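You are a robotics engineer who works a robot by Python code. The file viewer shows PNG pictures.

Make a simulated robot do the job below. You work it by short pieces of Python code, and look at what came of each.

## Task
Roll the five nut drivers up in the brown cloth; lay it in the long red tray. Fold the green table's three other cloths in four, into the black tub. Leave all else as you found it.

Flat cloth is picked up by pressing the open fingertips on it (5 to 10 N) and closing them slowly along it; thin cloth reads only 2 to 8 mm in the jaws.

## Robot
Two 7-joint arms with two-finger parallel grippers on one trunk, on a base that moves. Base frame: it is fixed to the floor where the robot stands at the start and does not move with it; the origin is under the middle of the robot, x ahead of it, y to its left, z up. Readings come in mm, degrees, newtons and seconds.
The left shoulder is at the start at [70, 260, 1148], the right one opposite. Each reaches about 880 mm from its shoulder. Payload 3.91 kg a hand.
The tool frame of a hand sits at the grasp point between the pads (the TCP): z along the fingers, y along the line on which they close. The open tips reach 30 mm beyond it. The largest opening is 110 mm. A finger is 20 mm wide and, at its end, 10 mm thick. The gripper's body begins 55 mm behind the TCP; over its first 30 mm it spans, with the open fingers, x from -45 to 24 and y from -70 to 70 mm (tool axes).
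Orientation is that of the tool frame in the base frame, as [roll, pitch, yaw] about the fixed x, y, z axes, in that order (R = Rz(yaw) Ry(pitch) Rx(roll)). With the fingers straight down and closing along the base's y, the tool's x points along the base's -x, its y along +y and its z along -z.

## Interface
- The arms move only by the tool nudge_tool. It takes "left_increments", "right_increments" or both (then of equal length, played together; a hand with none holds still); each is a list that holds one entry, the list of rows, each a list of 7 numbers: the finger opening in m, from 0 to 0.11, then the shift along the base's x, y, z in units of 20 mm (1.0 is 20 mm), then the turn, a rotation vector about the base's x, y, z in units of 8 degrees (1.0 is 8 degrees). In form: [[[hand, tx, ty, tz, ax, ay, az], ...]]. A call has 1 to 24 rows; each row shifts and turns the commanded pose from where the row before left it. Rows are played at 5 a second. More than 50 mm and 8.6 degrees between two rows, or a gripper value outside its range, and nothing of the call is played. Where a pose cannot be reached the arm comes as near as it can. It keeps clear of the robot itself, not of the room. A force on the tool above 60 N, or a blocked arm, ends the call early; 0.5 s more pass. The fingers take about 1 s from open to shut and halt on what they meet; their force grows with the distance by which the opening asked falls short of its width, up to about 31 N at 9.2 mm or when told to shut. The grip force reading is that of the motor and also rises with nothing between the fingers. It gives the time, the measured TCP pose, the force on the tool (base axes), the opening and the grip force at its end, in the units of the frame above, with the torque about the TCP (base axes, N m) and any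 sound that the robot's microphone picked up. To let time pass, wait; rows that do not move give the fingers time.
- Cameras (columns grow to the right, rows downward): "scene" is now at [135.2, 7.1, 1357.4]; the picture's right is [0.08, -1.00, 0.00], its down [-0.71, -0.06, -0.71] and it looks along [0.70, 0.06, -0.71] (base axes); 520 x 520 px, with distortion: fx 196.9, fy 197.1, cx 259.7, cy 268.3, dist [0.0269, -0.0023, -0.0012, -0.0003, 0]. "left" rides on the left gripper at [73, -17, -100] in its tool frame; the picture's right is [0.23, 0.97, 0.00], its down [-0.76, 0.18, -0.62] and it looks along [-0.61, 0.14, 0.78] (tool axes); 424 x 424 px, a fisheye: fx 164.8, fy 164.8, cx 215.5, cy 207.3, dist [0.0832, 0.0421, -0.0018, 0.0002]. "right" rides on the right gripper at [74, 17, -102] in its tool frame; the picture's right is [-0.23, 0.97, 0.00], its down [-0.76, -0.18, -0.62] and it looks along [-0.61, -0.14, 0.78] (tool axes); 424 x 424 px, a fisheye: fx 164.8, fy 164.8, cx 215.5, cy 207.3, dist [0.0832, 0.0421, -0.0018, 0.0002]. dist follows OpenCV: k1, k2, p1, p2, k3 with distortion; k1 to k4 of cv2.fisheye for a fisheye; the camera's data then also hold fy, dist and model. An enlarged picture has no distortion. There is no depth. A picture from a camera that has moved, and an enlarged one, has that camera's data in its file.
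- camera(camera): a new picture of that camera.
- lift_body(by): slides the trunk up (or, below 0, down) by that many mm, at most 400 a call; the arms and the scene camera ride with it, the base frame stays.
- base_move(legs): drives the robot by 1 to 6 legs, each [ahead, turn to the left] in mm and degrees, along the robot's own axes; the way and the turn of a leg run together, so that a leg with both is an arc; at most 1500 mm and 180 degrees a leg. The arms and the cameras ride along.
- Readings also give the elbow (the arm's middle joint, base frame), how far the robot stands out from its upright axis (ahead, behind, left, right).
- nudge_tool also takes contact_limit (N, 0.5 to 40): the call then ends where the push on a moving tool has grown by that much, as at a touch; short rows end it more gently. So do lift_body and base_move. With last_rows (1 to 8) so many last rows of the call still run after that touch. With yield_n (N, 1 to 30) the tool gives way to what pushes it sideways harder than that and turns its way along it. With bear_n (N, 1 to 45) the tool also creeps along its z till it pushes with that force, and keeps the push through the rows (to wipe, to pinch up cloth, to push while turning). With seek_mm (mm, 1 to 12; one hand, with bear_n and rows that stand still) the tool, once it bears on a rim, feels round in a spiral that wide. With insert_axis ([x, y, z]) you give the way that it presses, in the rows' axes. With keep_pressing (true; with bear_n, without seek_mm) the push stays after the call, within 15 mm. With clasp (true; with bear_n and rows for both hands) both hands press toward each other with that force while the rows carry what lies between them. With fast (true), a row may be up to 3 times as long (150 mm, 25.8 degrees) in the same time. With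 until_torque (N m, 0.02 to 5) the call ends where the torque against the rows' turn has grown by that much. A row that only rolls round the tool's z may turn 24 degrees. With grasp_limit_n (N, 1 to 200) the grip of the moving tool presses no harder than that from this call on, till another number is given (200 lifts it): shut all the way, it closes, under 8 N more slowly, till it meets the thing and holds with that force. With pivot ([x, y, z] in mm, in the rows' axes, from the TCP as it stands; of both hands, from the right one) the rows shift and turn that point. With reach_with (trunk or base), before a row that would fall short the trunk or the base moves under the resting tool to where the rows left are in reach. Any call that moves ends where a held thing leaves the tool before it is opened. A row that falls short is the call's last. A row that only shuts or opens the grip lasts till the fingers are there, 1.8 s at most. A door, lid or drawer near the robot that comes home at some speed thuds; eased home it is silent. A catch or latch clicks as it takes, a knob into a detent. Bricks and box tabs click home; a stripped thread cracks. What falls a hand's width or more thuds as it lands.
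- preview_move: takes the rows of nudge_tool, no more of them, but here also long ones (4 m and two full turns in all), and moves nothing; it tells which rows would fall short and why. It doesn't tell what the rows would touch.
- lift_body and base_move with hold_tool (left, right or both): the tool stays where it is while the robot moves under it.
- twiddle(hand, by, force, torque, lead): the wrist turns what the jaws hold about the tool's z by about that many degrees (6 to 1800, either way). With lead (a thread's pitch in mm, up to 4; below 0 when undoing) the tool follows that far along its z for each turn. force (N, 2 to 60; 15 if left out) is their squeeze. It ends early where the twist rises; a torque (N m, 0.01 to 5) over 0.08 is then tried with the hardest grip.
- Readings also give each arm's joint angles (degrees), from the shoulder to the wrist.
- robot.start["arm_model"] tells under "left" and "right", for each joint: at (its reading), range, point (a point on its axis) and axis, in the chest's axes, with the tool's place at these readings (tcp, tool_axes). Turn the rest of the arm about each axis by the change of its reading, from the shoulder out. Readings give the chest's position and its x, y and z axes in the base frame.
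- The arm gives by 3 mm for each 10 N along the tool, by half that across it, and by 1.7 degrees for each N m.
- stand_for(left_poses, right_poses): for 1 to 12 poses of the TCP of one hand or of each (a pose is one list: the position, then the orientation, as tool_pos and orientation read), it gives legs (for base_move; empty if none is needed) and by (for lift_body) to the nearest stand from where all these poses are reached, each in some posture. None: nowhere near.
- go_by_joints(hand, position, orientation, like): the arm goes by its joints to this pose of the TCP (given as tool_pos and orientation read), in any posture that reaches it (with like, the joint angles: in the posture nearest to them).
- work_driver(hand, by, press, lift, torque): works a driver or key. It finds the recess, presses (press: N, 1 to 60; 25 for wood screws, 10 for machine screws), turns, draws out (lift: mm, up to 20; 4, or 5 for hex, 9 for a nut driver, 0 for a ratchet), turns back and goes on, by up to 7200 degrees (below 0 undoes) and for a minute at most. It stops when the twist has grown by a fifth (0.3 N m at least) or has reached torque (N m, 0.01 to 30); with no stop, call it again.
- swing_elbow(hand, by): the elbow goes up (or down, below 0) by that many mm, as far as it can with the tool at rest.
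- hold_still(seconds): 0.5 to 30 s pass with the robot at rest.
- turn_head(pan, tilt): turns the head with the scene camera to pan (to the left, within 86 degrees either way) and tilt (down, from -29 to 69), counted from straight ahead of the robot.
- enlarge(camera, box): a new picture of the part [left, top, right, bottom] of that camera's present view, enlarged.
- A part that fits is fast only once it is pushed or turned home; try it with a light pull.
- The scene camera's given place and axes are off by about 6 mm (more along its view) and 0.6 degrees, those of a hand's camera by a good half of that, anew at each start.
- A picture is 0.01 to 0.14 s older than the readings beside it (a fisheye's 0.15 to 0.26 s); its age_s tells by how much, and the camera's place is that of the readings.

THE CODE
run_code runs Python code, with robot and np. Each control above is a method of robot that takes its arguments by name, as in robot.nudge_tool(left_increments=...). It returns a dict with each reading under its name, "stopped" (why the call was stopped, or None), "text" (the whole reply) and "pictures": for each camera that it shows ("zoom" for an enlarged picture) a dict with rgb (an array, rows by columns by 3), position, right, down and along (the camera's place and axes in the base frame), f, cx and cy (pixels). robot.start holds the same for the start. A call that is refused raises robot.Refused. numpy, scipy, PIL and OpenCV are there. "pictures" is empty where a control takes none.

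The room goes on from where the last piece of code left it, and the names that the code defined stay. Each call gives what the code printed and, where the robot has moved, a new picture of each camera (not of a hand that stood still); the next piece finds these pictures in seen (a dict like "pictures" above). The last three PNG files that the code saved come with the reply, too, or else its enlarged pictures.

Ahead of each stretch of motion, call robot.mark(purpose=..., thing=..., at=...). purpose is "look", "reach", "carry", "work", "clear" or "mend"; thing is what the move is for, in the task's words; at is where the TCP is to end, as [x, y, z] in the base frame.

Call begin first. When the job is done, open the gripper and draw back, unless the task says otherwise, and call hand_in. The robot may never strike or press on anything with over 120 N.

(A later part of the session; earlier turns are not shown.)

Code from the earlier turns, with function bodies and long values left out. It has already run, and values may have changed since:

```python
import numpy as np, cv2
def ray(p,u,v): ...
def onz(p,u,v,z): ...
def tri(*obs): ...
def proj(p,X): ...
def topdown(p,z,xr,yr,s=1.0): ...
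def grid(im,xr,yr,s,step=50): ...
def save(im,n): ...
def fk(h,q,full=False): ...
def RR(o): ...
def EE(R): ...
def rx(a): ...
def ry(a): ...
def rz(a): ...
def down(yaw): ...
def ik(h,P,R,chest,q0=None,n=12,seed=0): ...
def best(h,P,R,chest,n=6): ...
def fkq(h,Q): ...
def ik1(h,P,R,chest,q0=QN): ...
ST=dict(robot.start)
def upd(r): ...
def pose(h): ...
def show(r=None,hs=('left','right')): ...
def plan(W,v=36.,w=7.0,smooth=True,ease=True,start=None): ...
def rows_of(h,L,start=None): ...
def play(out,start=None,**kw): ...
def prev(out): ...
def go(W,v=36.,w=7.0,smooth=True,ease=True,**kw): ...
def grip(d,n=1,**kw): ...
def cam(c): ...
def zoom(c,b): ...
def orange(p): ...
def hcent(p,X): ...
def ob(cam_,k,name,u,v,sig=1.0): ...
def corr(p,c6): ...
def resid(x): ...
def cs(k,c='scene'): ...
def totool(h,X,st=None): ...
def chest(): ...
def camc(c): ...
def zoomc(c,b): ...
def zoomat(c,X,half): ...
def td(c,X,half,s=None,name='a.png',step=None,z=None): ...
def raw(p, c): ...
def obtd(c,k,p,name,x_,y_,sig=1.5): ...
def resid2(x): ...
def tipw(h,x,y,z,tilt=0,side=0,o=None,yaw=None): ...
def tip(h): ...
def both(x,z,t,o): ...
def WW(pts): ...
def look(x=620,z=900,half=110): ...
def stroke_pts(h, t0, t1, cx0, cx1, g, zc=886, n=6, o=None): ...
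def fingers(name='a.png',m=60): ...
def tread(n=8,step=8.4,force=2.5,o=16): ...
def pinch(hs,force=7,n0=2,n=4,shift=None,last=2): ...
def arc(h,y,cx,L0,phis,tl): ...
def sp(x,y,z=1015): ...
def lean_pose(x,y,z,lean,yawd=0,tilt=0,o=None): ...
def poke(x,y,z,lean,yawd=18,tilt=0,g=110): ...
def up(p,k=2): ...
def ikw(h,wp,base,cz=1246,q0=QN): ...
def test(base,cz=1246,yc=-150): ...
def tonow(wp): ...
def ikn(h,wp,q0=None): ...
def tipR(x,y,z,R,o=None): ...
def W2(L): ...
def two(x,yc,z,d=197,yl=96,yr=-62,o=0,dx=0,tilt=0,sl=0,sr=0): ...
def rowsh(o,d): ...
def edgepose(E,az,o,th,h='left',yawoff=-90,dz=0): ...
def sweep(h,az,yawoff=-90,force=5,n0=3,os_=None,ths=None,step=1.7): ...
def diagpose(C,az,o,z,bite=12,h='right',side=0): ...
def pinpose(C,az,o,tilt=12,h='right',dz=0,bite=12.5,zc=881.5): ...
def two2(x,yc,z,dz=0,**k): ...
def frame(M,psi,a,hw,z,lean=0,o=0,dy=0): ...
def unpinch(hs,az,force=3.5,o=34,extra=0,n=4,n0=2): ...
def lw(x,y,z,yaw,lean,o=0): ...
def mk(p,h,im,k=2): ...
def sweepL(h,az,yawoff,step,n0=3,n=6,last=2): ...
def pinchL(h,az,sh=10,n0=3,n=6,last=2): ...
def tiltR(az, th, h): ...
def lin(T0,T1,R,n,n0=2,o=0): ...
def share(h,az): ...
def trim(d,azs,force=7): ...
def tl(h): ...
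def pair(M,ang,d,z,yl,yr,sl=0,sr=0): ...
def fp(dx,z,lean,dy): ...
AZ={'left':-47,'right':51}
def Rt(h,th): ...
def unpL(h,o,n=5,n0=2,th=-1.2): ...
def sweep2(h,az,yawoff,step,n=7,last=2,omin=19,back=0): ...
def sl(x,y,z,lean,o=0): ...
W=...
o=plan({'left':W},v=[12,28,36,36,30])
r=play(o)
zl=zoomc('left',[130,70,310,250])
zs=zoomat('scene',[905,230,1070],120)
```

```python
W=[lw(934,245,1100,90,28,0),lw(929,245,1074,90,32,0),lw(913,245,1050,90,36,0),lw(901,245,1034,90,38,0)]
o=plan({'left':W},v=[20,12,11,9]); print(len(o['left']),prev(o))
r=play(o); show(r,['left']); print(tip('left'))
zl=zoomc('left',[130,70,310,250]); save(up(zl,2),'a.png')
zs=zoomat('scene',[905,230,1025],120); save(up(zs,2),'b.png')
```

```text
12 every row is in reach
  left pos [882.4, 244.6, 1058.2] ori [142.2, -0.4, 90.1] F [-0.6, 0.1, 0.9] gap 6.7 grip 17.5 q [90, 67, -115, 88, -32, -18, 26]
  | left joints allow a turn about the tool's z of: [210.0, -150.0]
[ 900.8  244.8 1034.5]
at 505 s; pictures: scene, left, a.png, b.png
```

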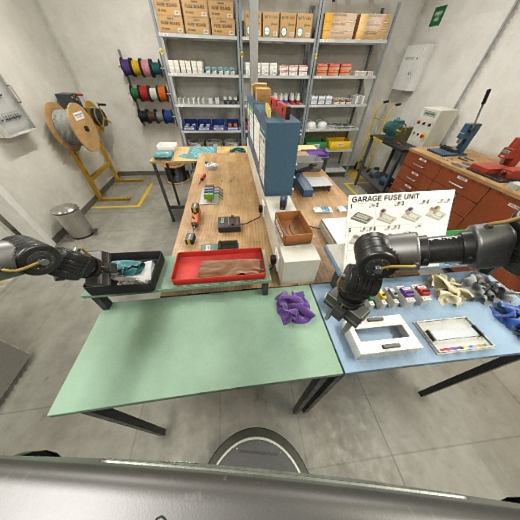

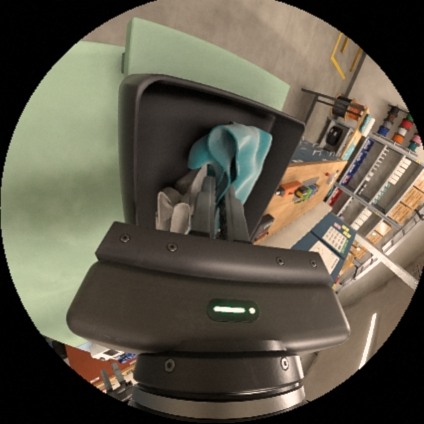

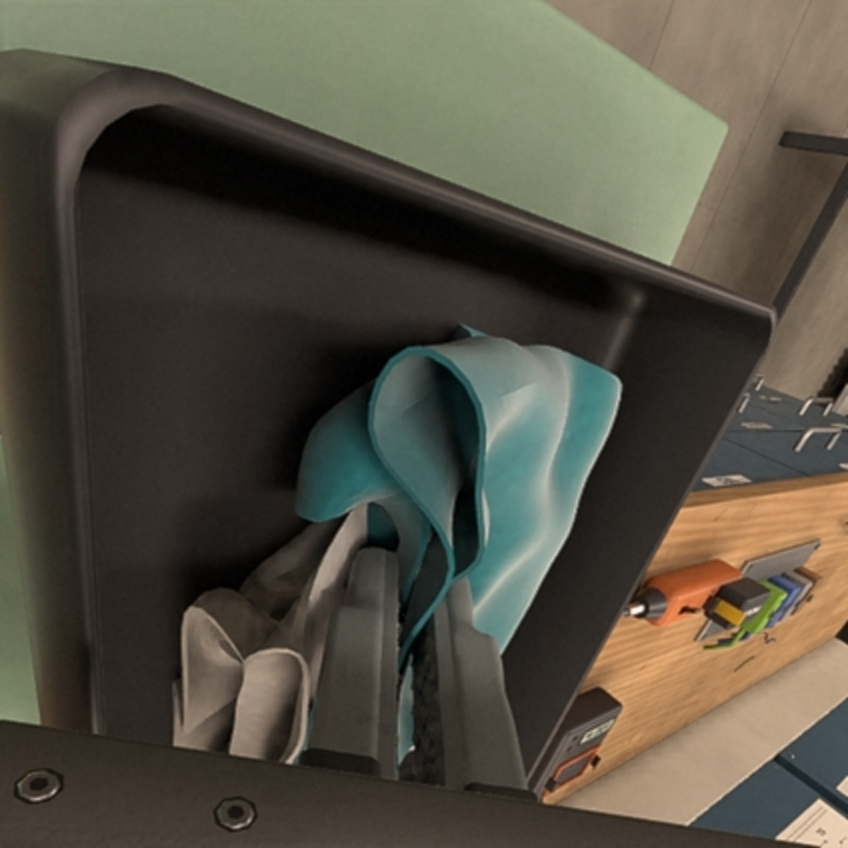

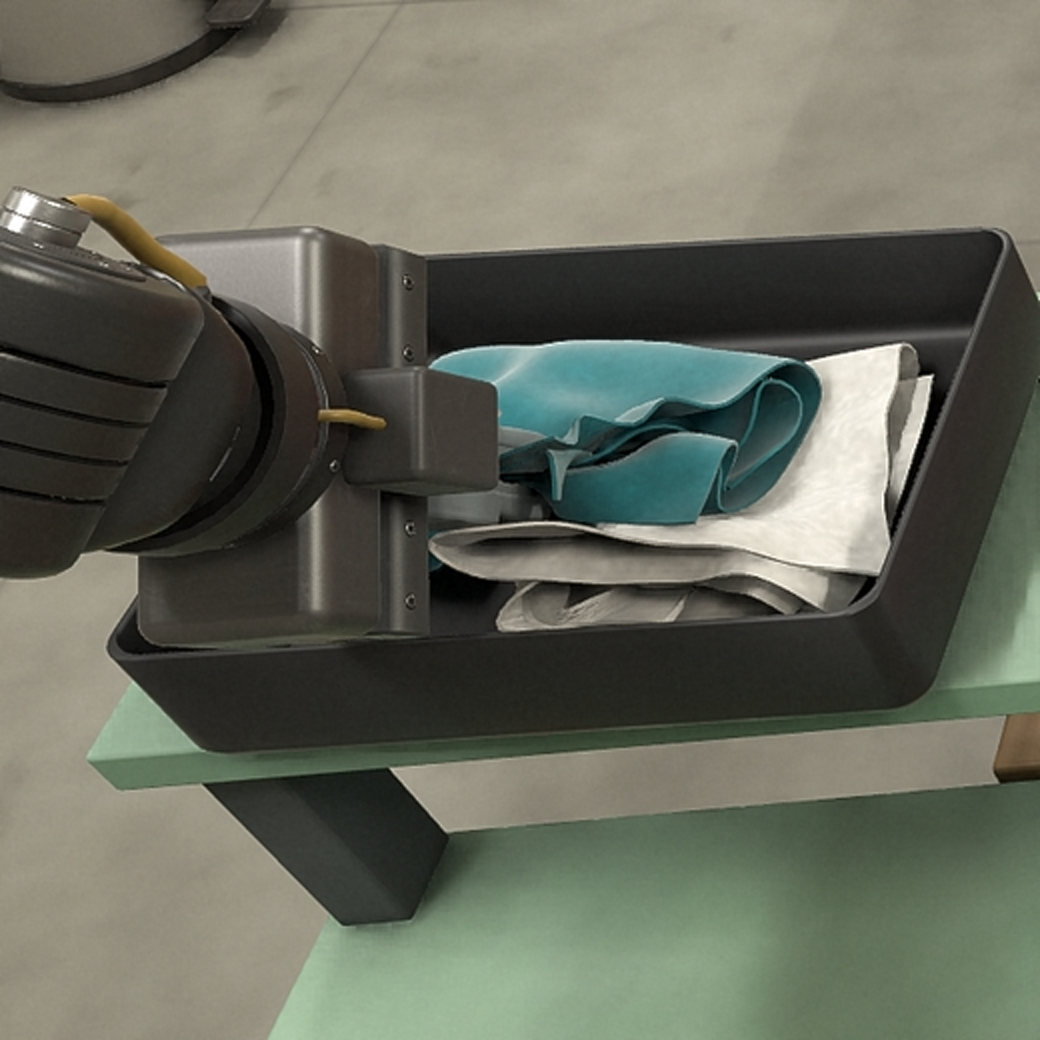

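```python
def po(x,z,lean,o,y=245):
    l=np.radians(lean); return lw(x+o/2*np.cos(l),y,z+o/2*np.sin(l),90,lean,o)
W=[lw(891,245,1032,90,34,0),po(882,1027,31,14),po(874,1025,28,25),po(856,1025,20,42),po(848,1033,15,52),po(846,1062,15,54),po(830,1110,15,54)]
o=plan({'left':W},v=[7,3,4,5,5,14,26],w=5,smooth=False); print(len(o['left']),prev(o))
robot.mark(purpose='clear',thing='teal cloth',at=[848,245,1146])
r=play(o); show(r,['left']); print(tip('left'))
zl=zoomat('left',[905,225,1020],110); save(up(zl,2),'a.png')
zs=zoomat('scene',[905,230,1025],120); save(up(zs,2),'b.png')
```

```text
11 every row is in reach
  left pos [848.0, 245.4, 1146.2] ori [164.7, 0.3, 90.1] F [-0.6, -0.2, 0.7] gap 53.3 grip 0.0 q [109, 61, -117, 81, -67, 3, 31]
  | left joints allow a turn about the tool's z of: [210.0, -140.0]
[ 855.9  245.3 1117.3]
at 508 s; pictures: scene, left, a.png, b.png
```

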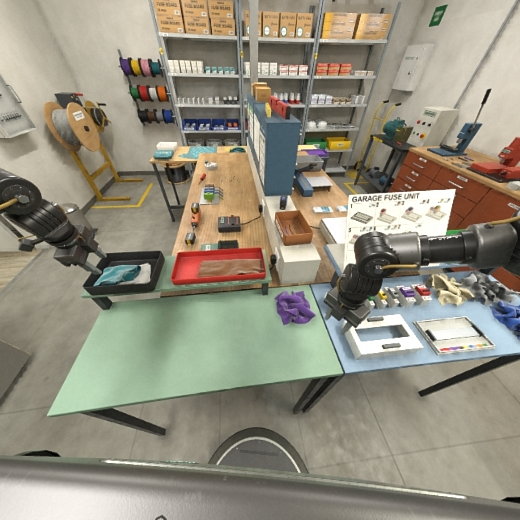

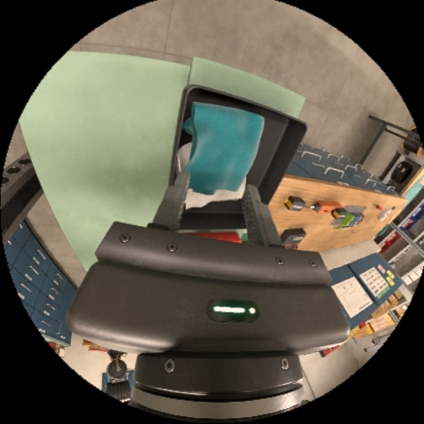

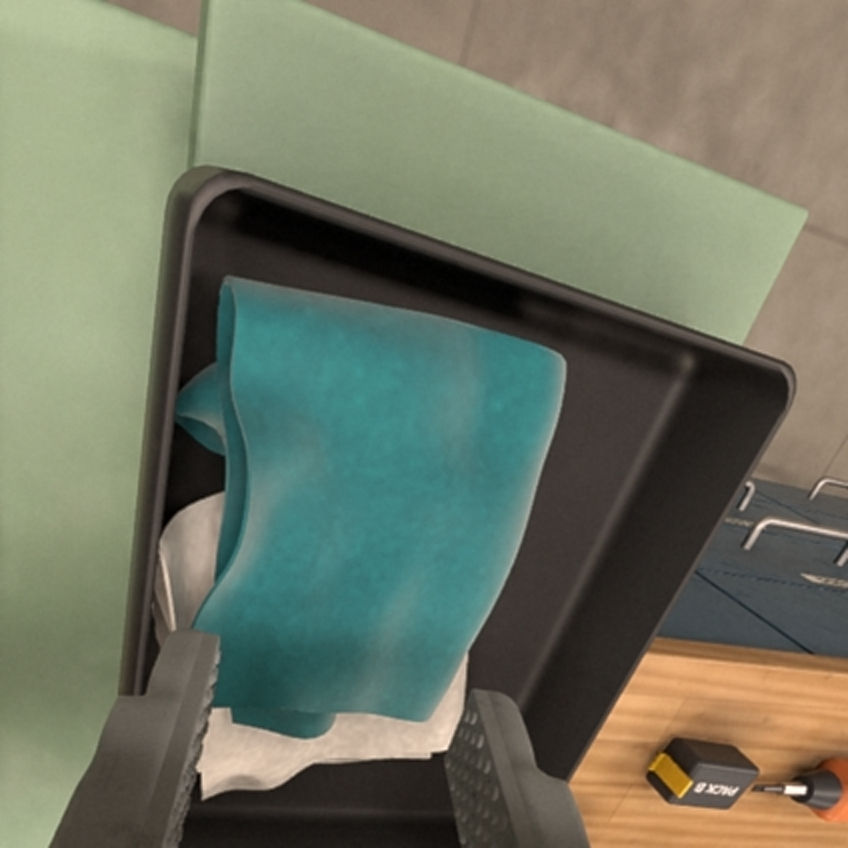

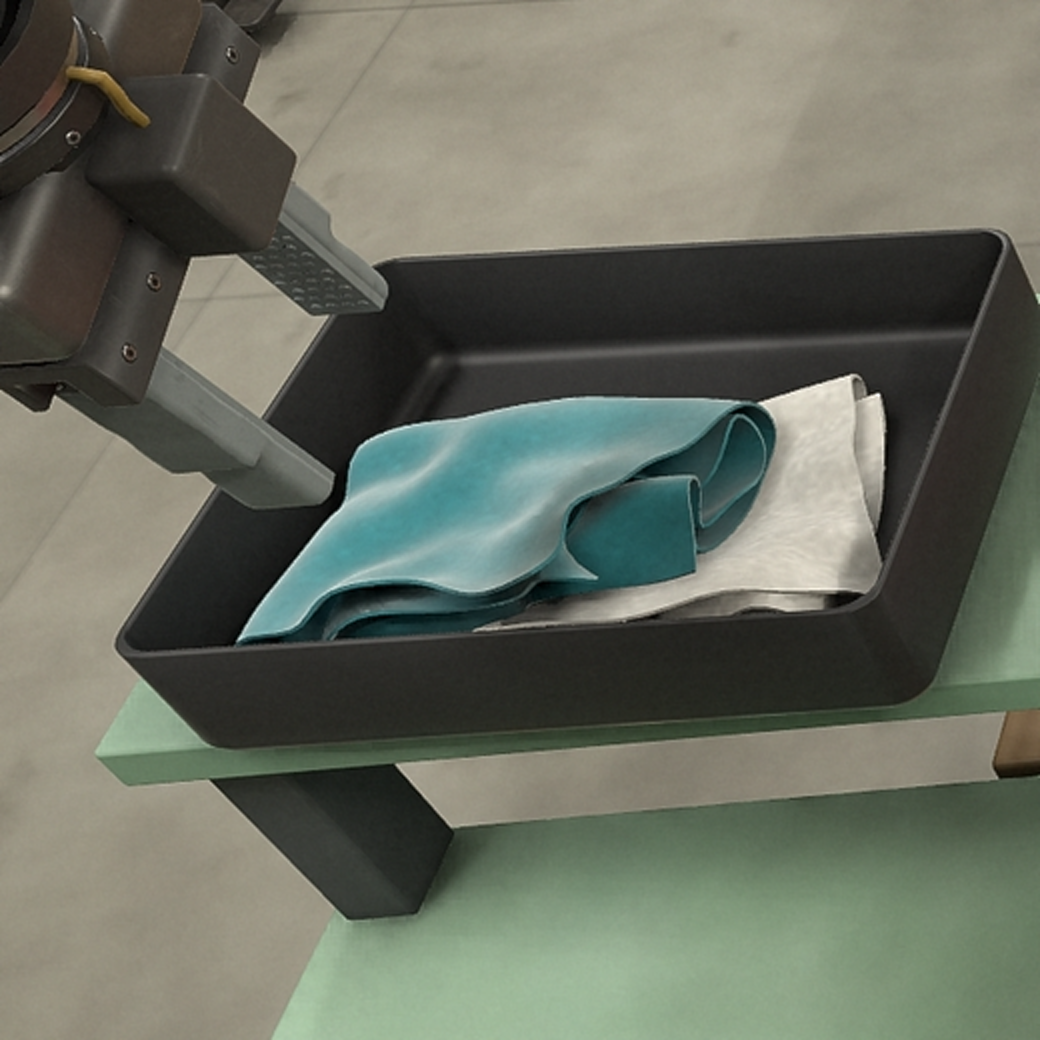

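```python
td('left',[895,230,1028],105,name='a.png',step=20)
z2=zoomat('scene',[885,195,1028],55); save(up(z2,2),'b.png')
print('spine R',tri((zl,425/2,720/2),(zs,755/2,405/2)))
print('spine L',tri((zl,563/2,358/2),(zs,365/2,440/2)))
print('near L',tri((zl,230/2,278/2),(zs,238/2,642/2)))
print('L2 corner',tri((zl,230/2,722/2),(zs,695/2,573/2)))
```

```text
spine R (array([ 930.9,  182.6, 1030.7]), [0.1, 0.1])
spine L (array([ 932.5,  308.9, 1027.4]), [0.3, 0.3])
near L (array([ 836. ,  306.6, 1034. ]), [2.1, 2.1])
L2 corner (array([ 853.6,  178.5, 1031.8]), [0.4, 0.4])
at 508 s; pictures: a.png, b.png
```

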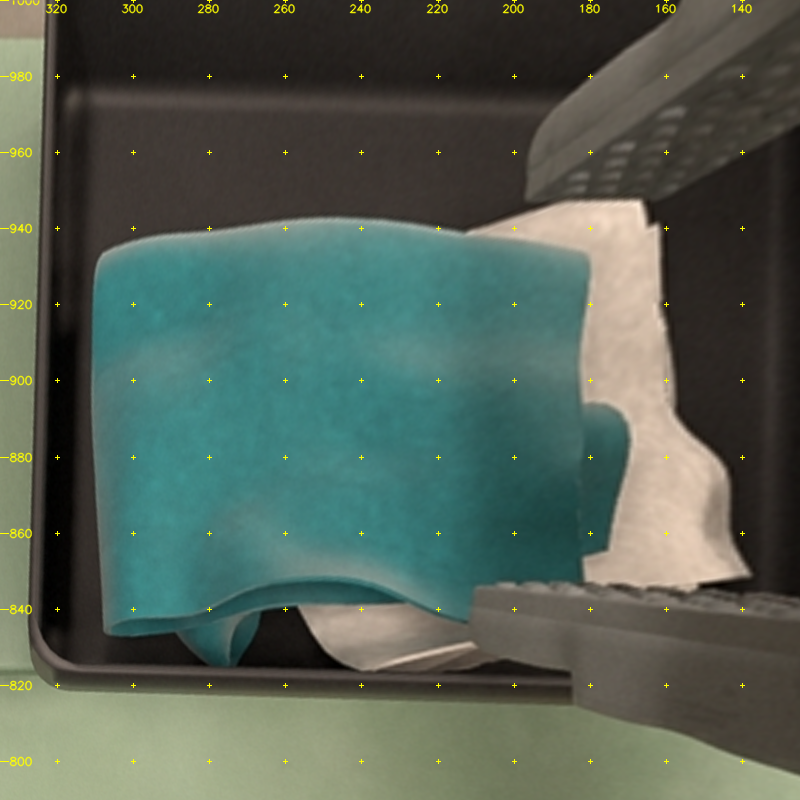

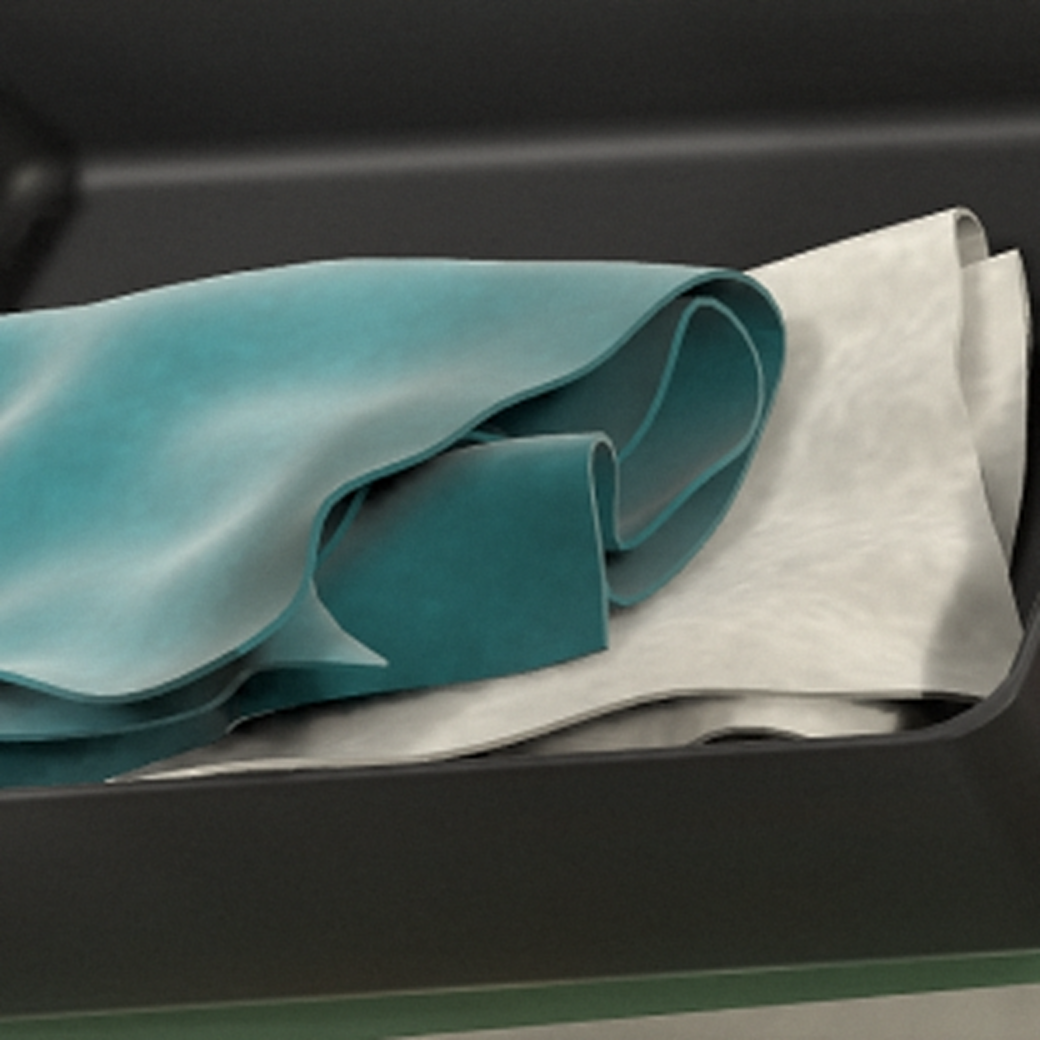

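```python
ps,_=td('scene',[760,-420,882],110,name='a.png',step=20)
pr,_=td('right',[760,-420,882],110,name='b.png',step=20)
save(np.hstack([cv2.resize(ps['rgb'],(848,848),interpolation=cv2.INTER_CUBIC),up(pr,2)]),'c.png')
print(pr['position'],ps['rgb'].shape)
```

```text
[ 620.7 -577.2 1143.3] (520, 520, 3)
at 508 s; pictures: a.png, b.png, c.png
```

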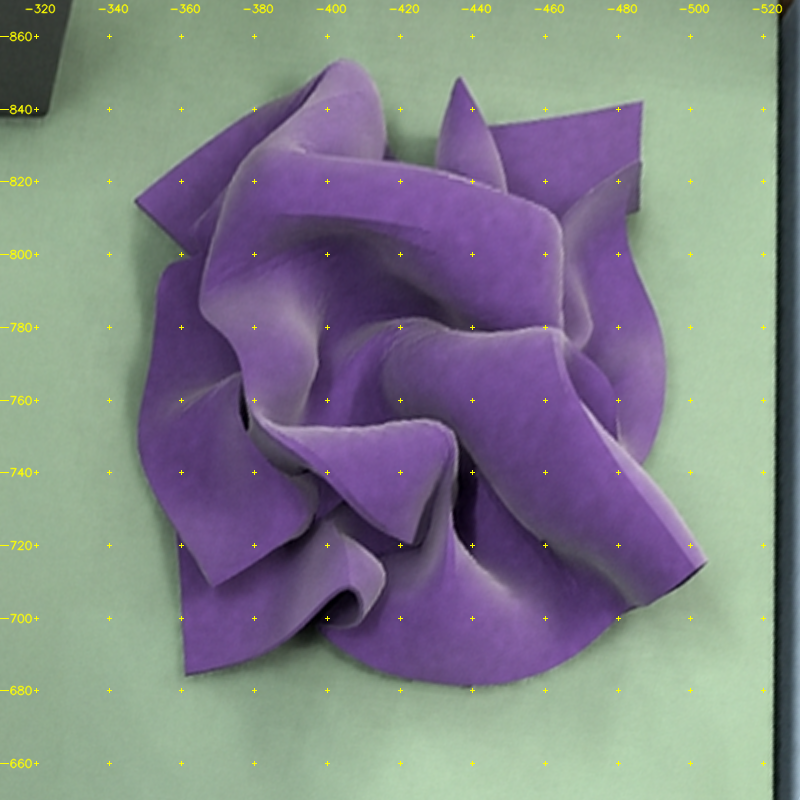

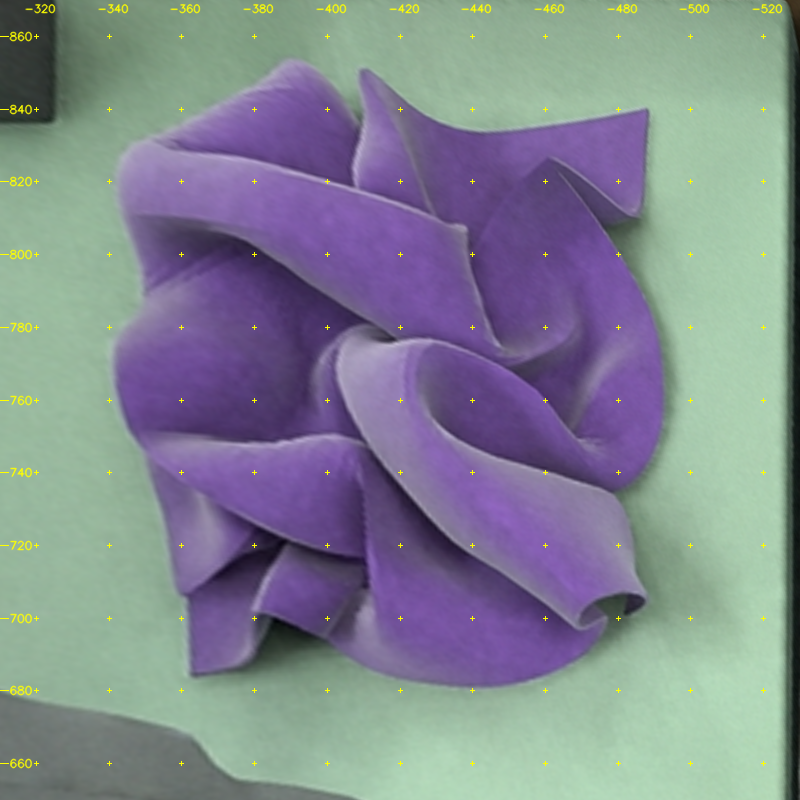

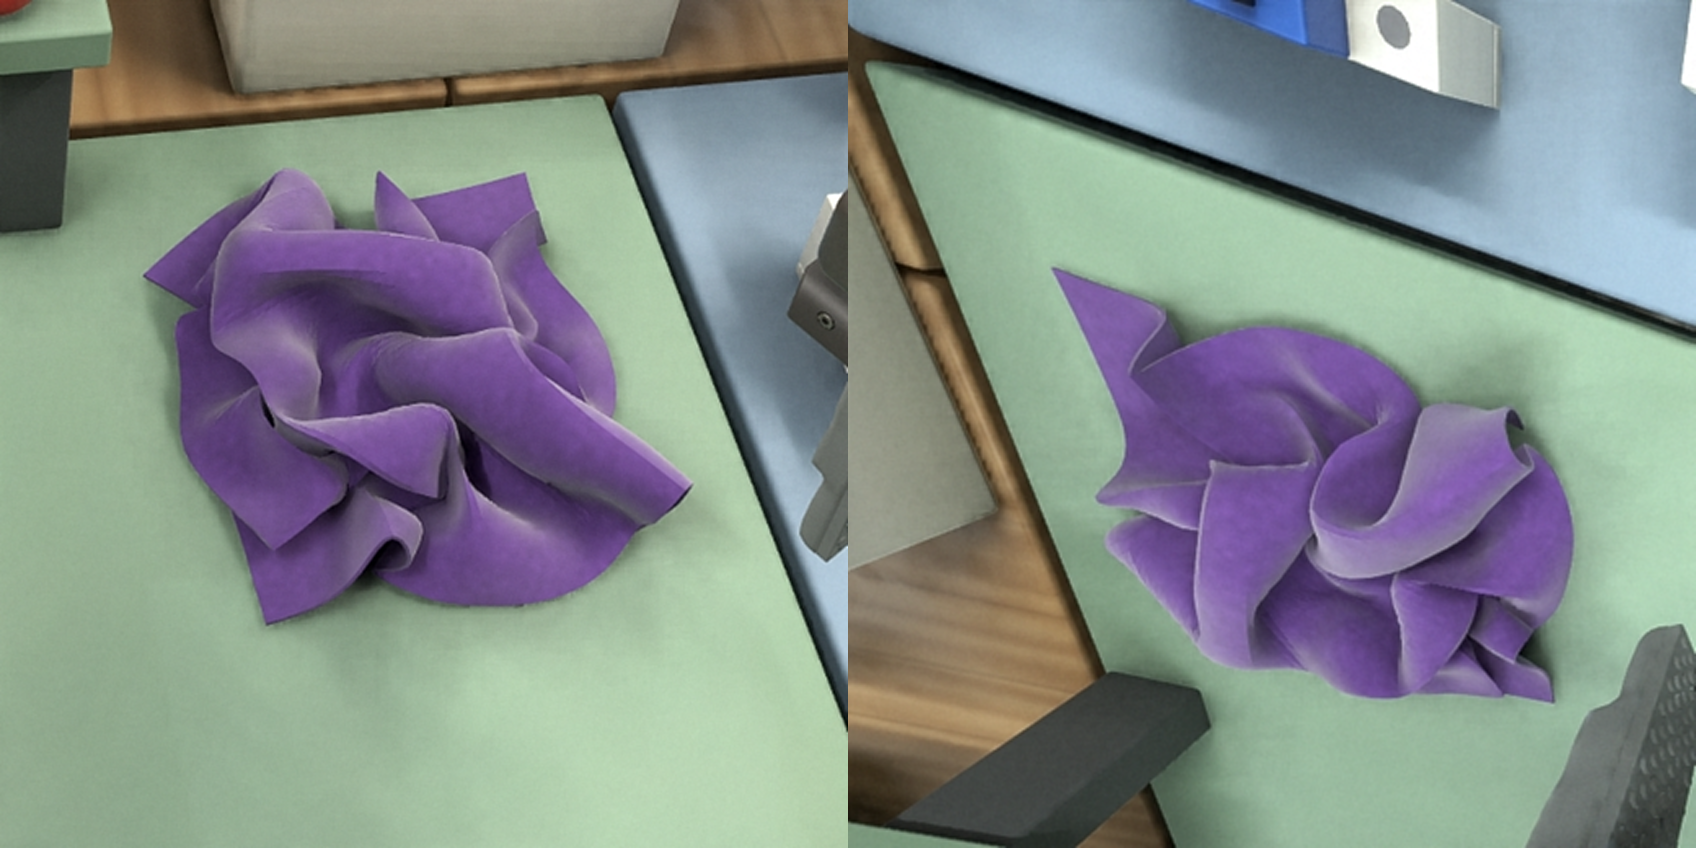

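```python
z1=zoomat('right',[705,-480,895],32); z2=zoomat('scene',[705,-480,895],40); z3=zoomat('right',[705,-380,890],40)
save(up(z1,2),'a.png'); save(up(z2,2),'b.png'); save(up(z3,2),'c.png')
```

```text
at 508 s; pictures: a.png, b.png, c.png
```

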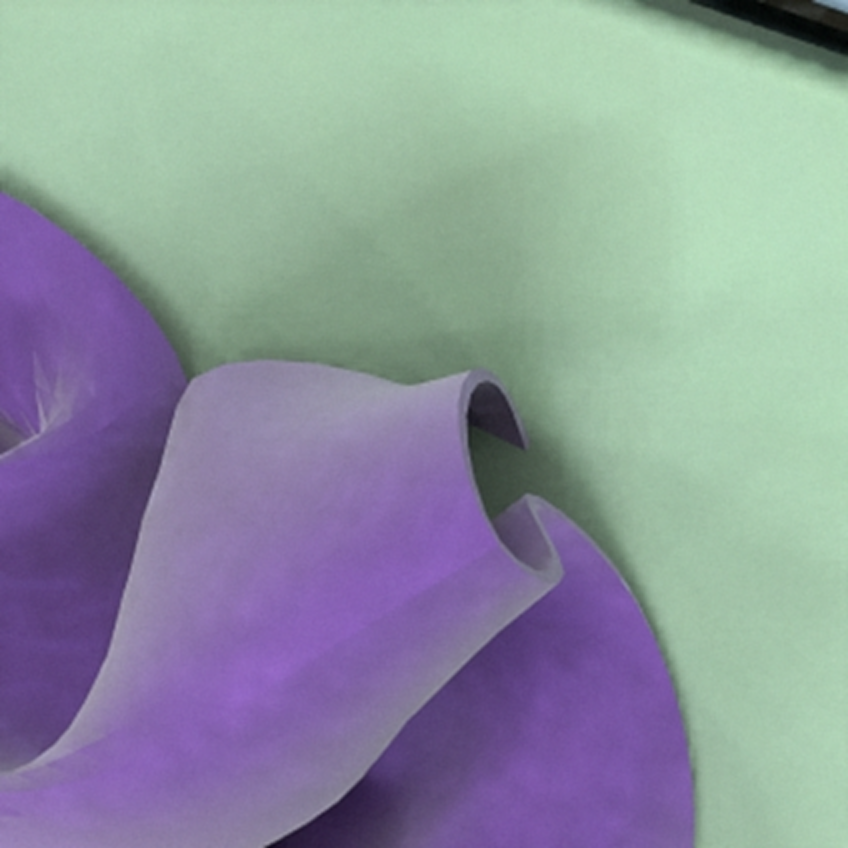

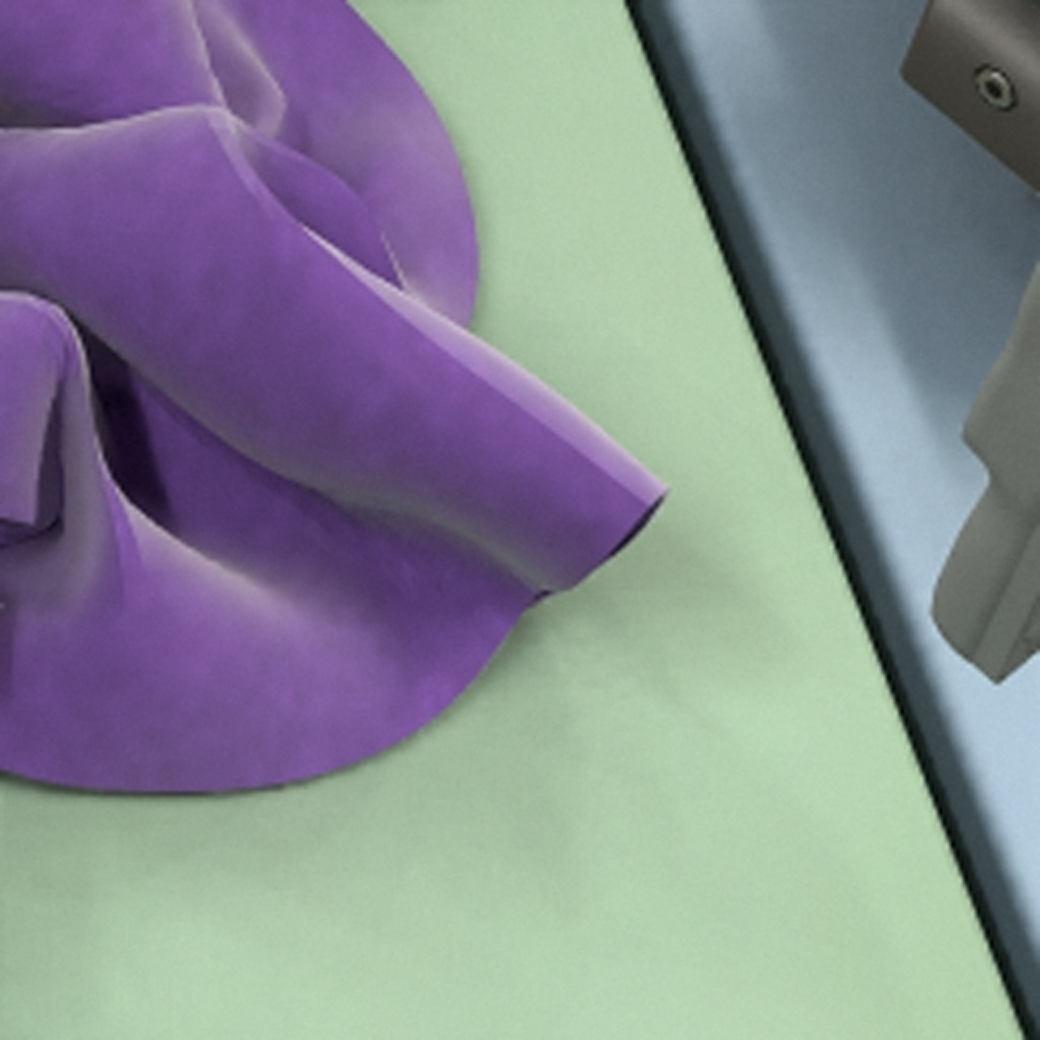

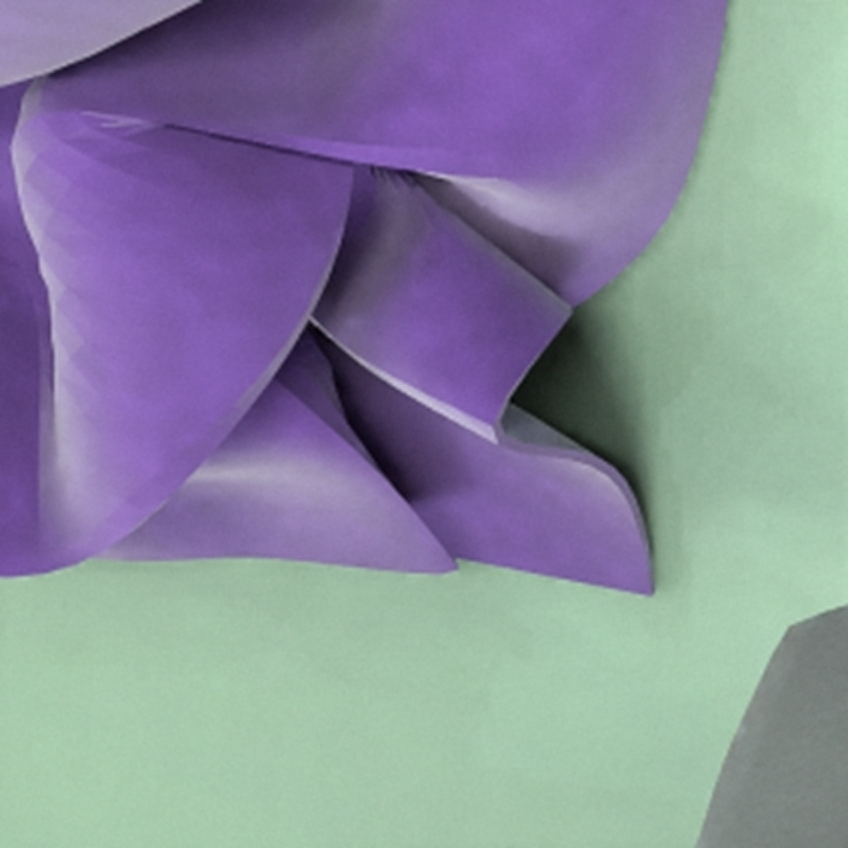

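```python
print('top of arch',tri((z1,470/2,385/2),(z2,667/2,489/2)))
print('left wall fold',tri((z1,562/2,575/2),(z2,570/2,588/2)))
print('hem foot',tri((z1,530/2,494/2),(z2,535/2,600/2)))
for z in(882,886,890,895): print('tip',z,onz(z1,527/2,447/2,z).round(1))
for z in(890,900,910): print('sil',z,[onz(z1,u/2,v/2,z)[:2].round().tolist() for u,v in[(480,370),(410,385),(260,360),(190,380)]],[onz(z2,u/2,v/2,z)[:2].round().tolist() for u,v in[(667,489),(560,395),(470,330),(310,225)]])
for z in(885,895,905): print('silL',z,[onz(z1,u/2,v/2,z)[:2].round().tolist() for u,v in[(562,575),(410,720),(330,805)]],[onz(z2,u/2,v/2,z)[:2].round().tolist() for u,v in[(545,592),(430,520),(290,480)]])
print('NL',tri((z3,653/2,595/2),(ps,266*520/848,625*520/848)),'pleat tip',tri((z3,457/2,570/2),(ps,275*520/848,549*520/848)))
```

```text
top of arch (array([ 699.8, -494.3,  906.9]), [1.5, 1.5])
left wall fold (array([ 690.2, -478.6,  905.3]), [0.3, 0.3])
hem foot (array([ 697.9, -479.8,  889.7]), [0.1, 0.1])
tip 882 [ 700.6 -481.7  882. ]
tip 886 [ 699.4 -483.1  886. ]
tip 890 [ 698.2 -484.6  890. ]
tip 895 [ 696.7 -486.4  895. ]
sil 890 [[703.0, -491.0], [710.0, -487.0], [724.0, -485.0], [731.0, -481.0]] [[711.0, -501.0], [726.0, -492.0], [737.0, -484.0], [755.0, -468.0]]
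sil 900 [[700.0, -494.0], [706.0, -491.0], [720.0, -489.0], [726.0, -485.0]] [[705.0, -497.0], [720.0, -488.0], [731.0, -480.0], [748.0, -464.0]]
sil 910 [[696.0, -498.0], [703.0, -494.0], [716.0, -493.0], [722.0, -489.0]] [[700.0, -493.0], [714.0, -484.0], [725.0, -476.0], [742.0, -460.0]]
silL 885 [[696.0, -470.0], [711.0, -449.0], [720.0, -436.0]] [[701.0, -483.0], [713.0, -472.0], [721.0, -456.0]]
silL 895 [[693.0, -474.0], [708.0, -454.0], [716.0, -441.0]] [[696.0, -479.0], [707.0, -468.0], [715.0, -453.0]]
silL 905 [[690.0, -479.0], [704.0, -459.0], [712.0, -447.0]] [[691.0, -475.0], [702.0, -465.0], [709.0, -449.0]]
NL (array([ 684.1, -361.2,  881.3]), [0.3, 0.3]) pleat tip (array([ 702.9, -367. ,  891.7]), [0.4, 0.4])
at 508 s; pictures: none, as the robot has not moved
```

```python
C=np.array([708,-476.5]); 
WR=[tipR(655,-490,985,down(-10),48),tipR(700,-479,945,down(36),48),tipR(C[0],C[1],922,down(42),48),tipR(C[0],C[1],895,down(42),48)]
WL=[lw(770,170,1120,82,8,50),lw(660,-100,1060,62,0,30),lw(630,-210,1020,54,0,15),lw(625,-245,1000,52,0,10)]
o=plan({'left':WL,'right':WR},v=[36,42,30,12],w=7.5); print(len(o['left']),prev(o))
robot.mark(purpose='reach',thing='purple cloth',at=[708,-476,925])
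r=play(o); show(r,['left','right']); print(tip('right'))
zr=zoomc('right',[150,115,270,235]); save(mk(zr,'right',up(zr,2)),'a.png')
zs=zoomat('scene',[705,-460,895],70); save(up(zs,2),'b.png')
```

```text
23 every row is in reach
  left pos [625.3, -245.4, 1030.1] ori [180.0, -0.1, 51.9] F [-0.9, -0.1, 0.8] gap 10.1 grip 0.0 q [92, 3, -112, 102, -68, -2, 71]
  right pos [708.2, -476.5, 925.3] ori [-179.7, -0.1, 41.8] F [0.4, 0.3, 0.0] gap 48.5 grip 0.0 q [85, 11, -127, 72, -51, 6, -79]
  | left joints allow a turn about the tool's z of: [250.0, -100.0]
  | right joints allow a turn about the tool's z of: [270.0, -100.0]
[ 708.1 -476.3  895.3]
at 514 s; pictures: scene, right, left, a.png, b.png
```

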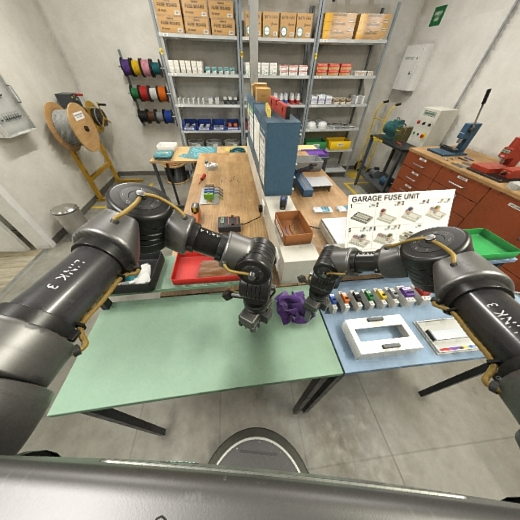

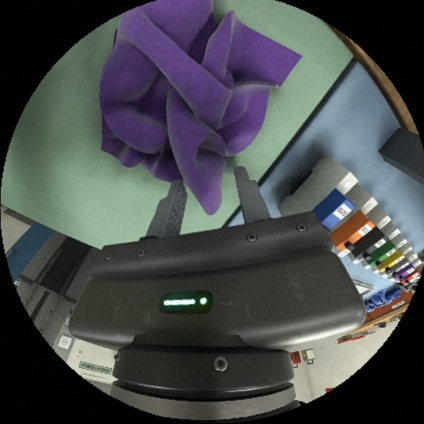

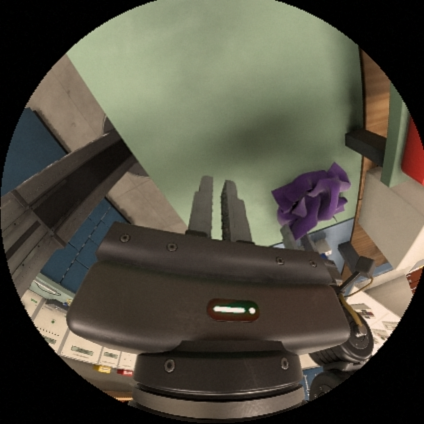

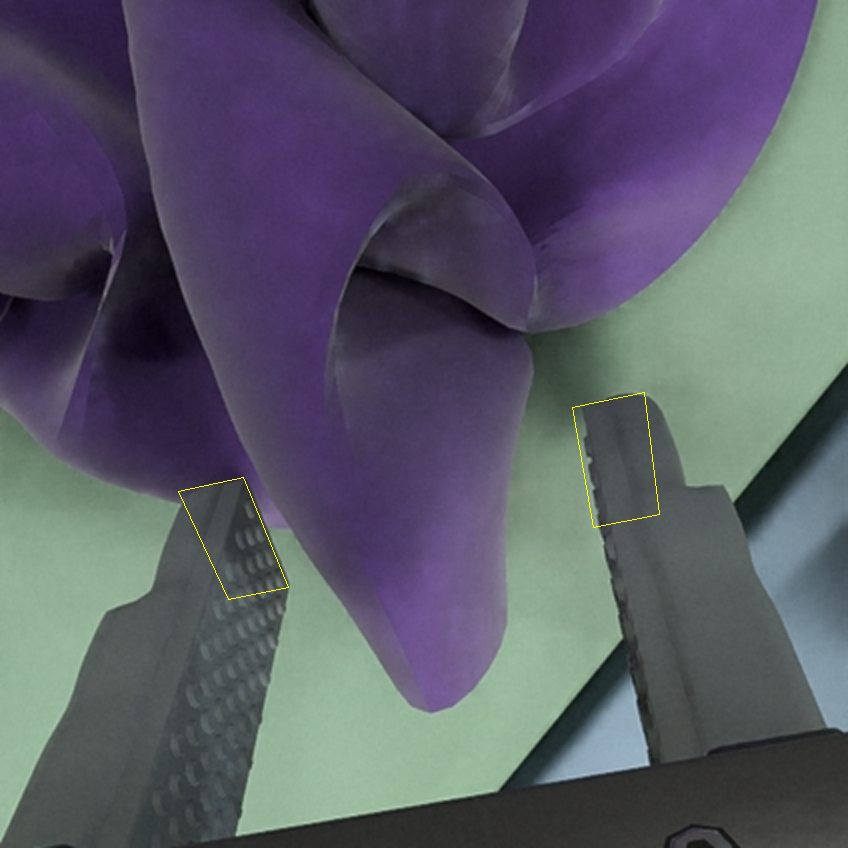

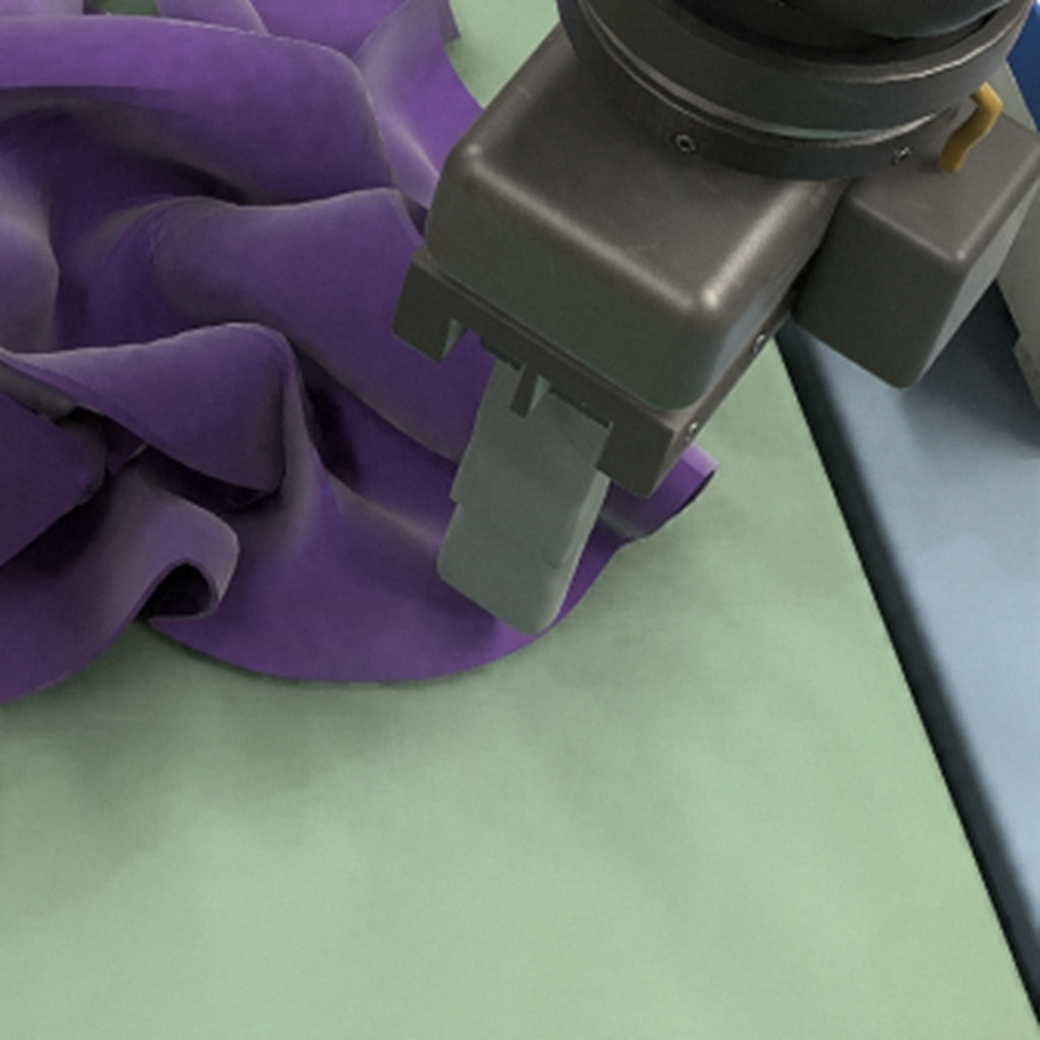

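```python
r=grip({'right':0},n=1); show(r,['right'])
if ST['right_finger_gap']>1.2:
    robot.mark(purpose='carry',thing='purple cloth',at=[630,-495,965])
    r=go({'right':[tipR(700,-482,912,down(36),0),tipR(630,-497,935,down(-8),0)]},v=[12,20]); show(r,['right'])
zr=zoomc('right',[130,60,290,220]); save(up(zr,2),'a.png')
td('scene',[720,-420,882],140,name='b.png',step=20)
td('left',[720,-400,882],100,name='c.png',step=20)
```

```text
right pos [707.9, -476.6, 924.7] ori [-179.7, -0.1, 41.8] F [0.7, 0.2, 0.2] gap 2.9 grip 31.1 q [85, 12, -127, 72, -51, 6, -79]
  | right joints allow a turn about the tool's z of: [270.0, -100.0]
  right pos [629.9, -497.0, 965.4] ori [179.9, -0.3, -7.8] F [0.4, 0.3, 0.0] gap 2.9 grip 31.3 q [85, 25, -115, 96, -63, -7, -23]
  | right joints allow a turn about the tool's z of: [200.0, -160.0]
at 518 s; pictures: scene, right, a.png, b.png, c.png
```

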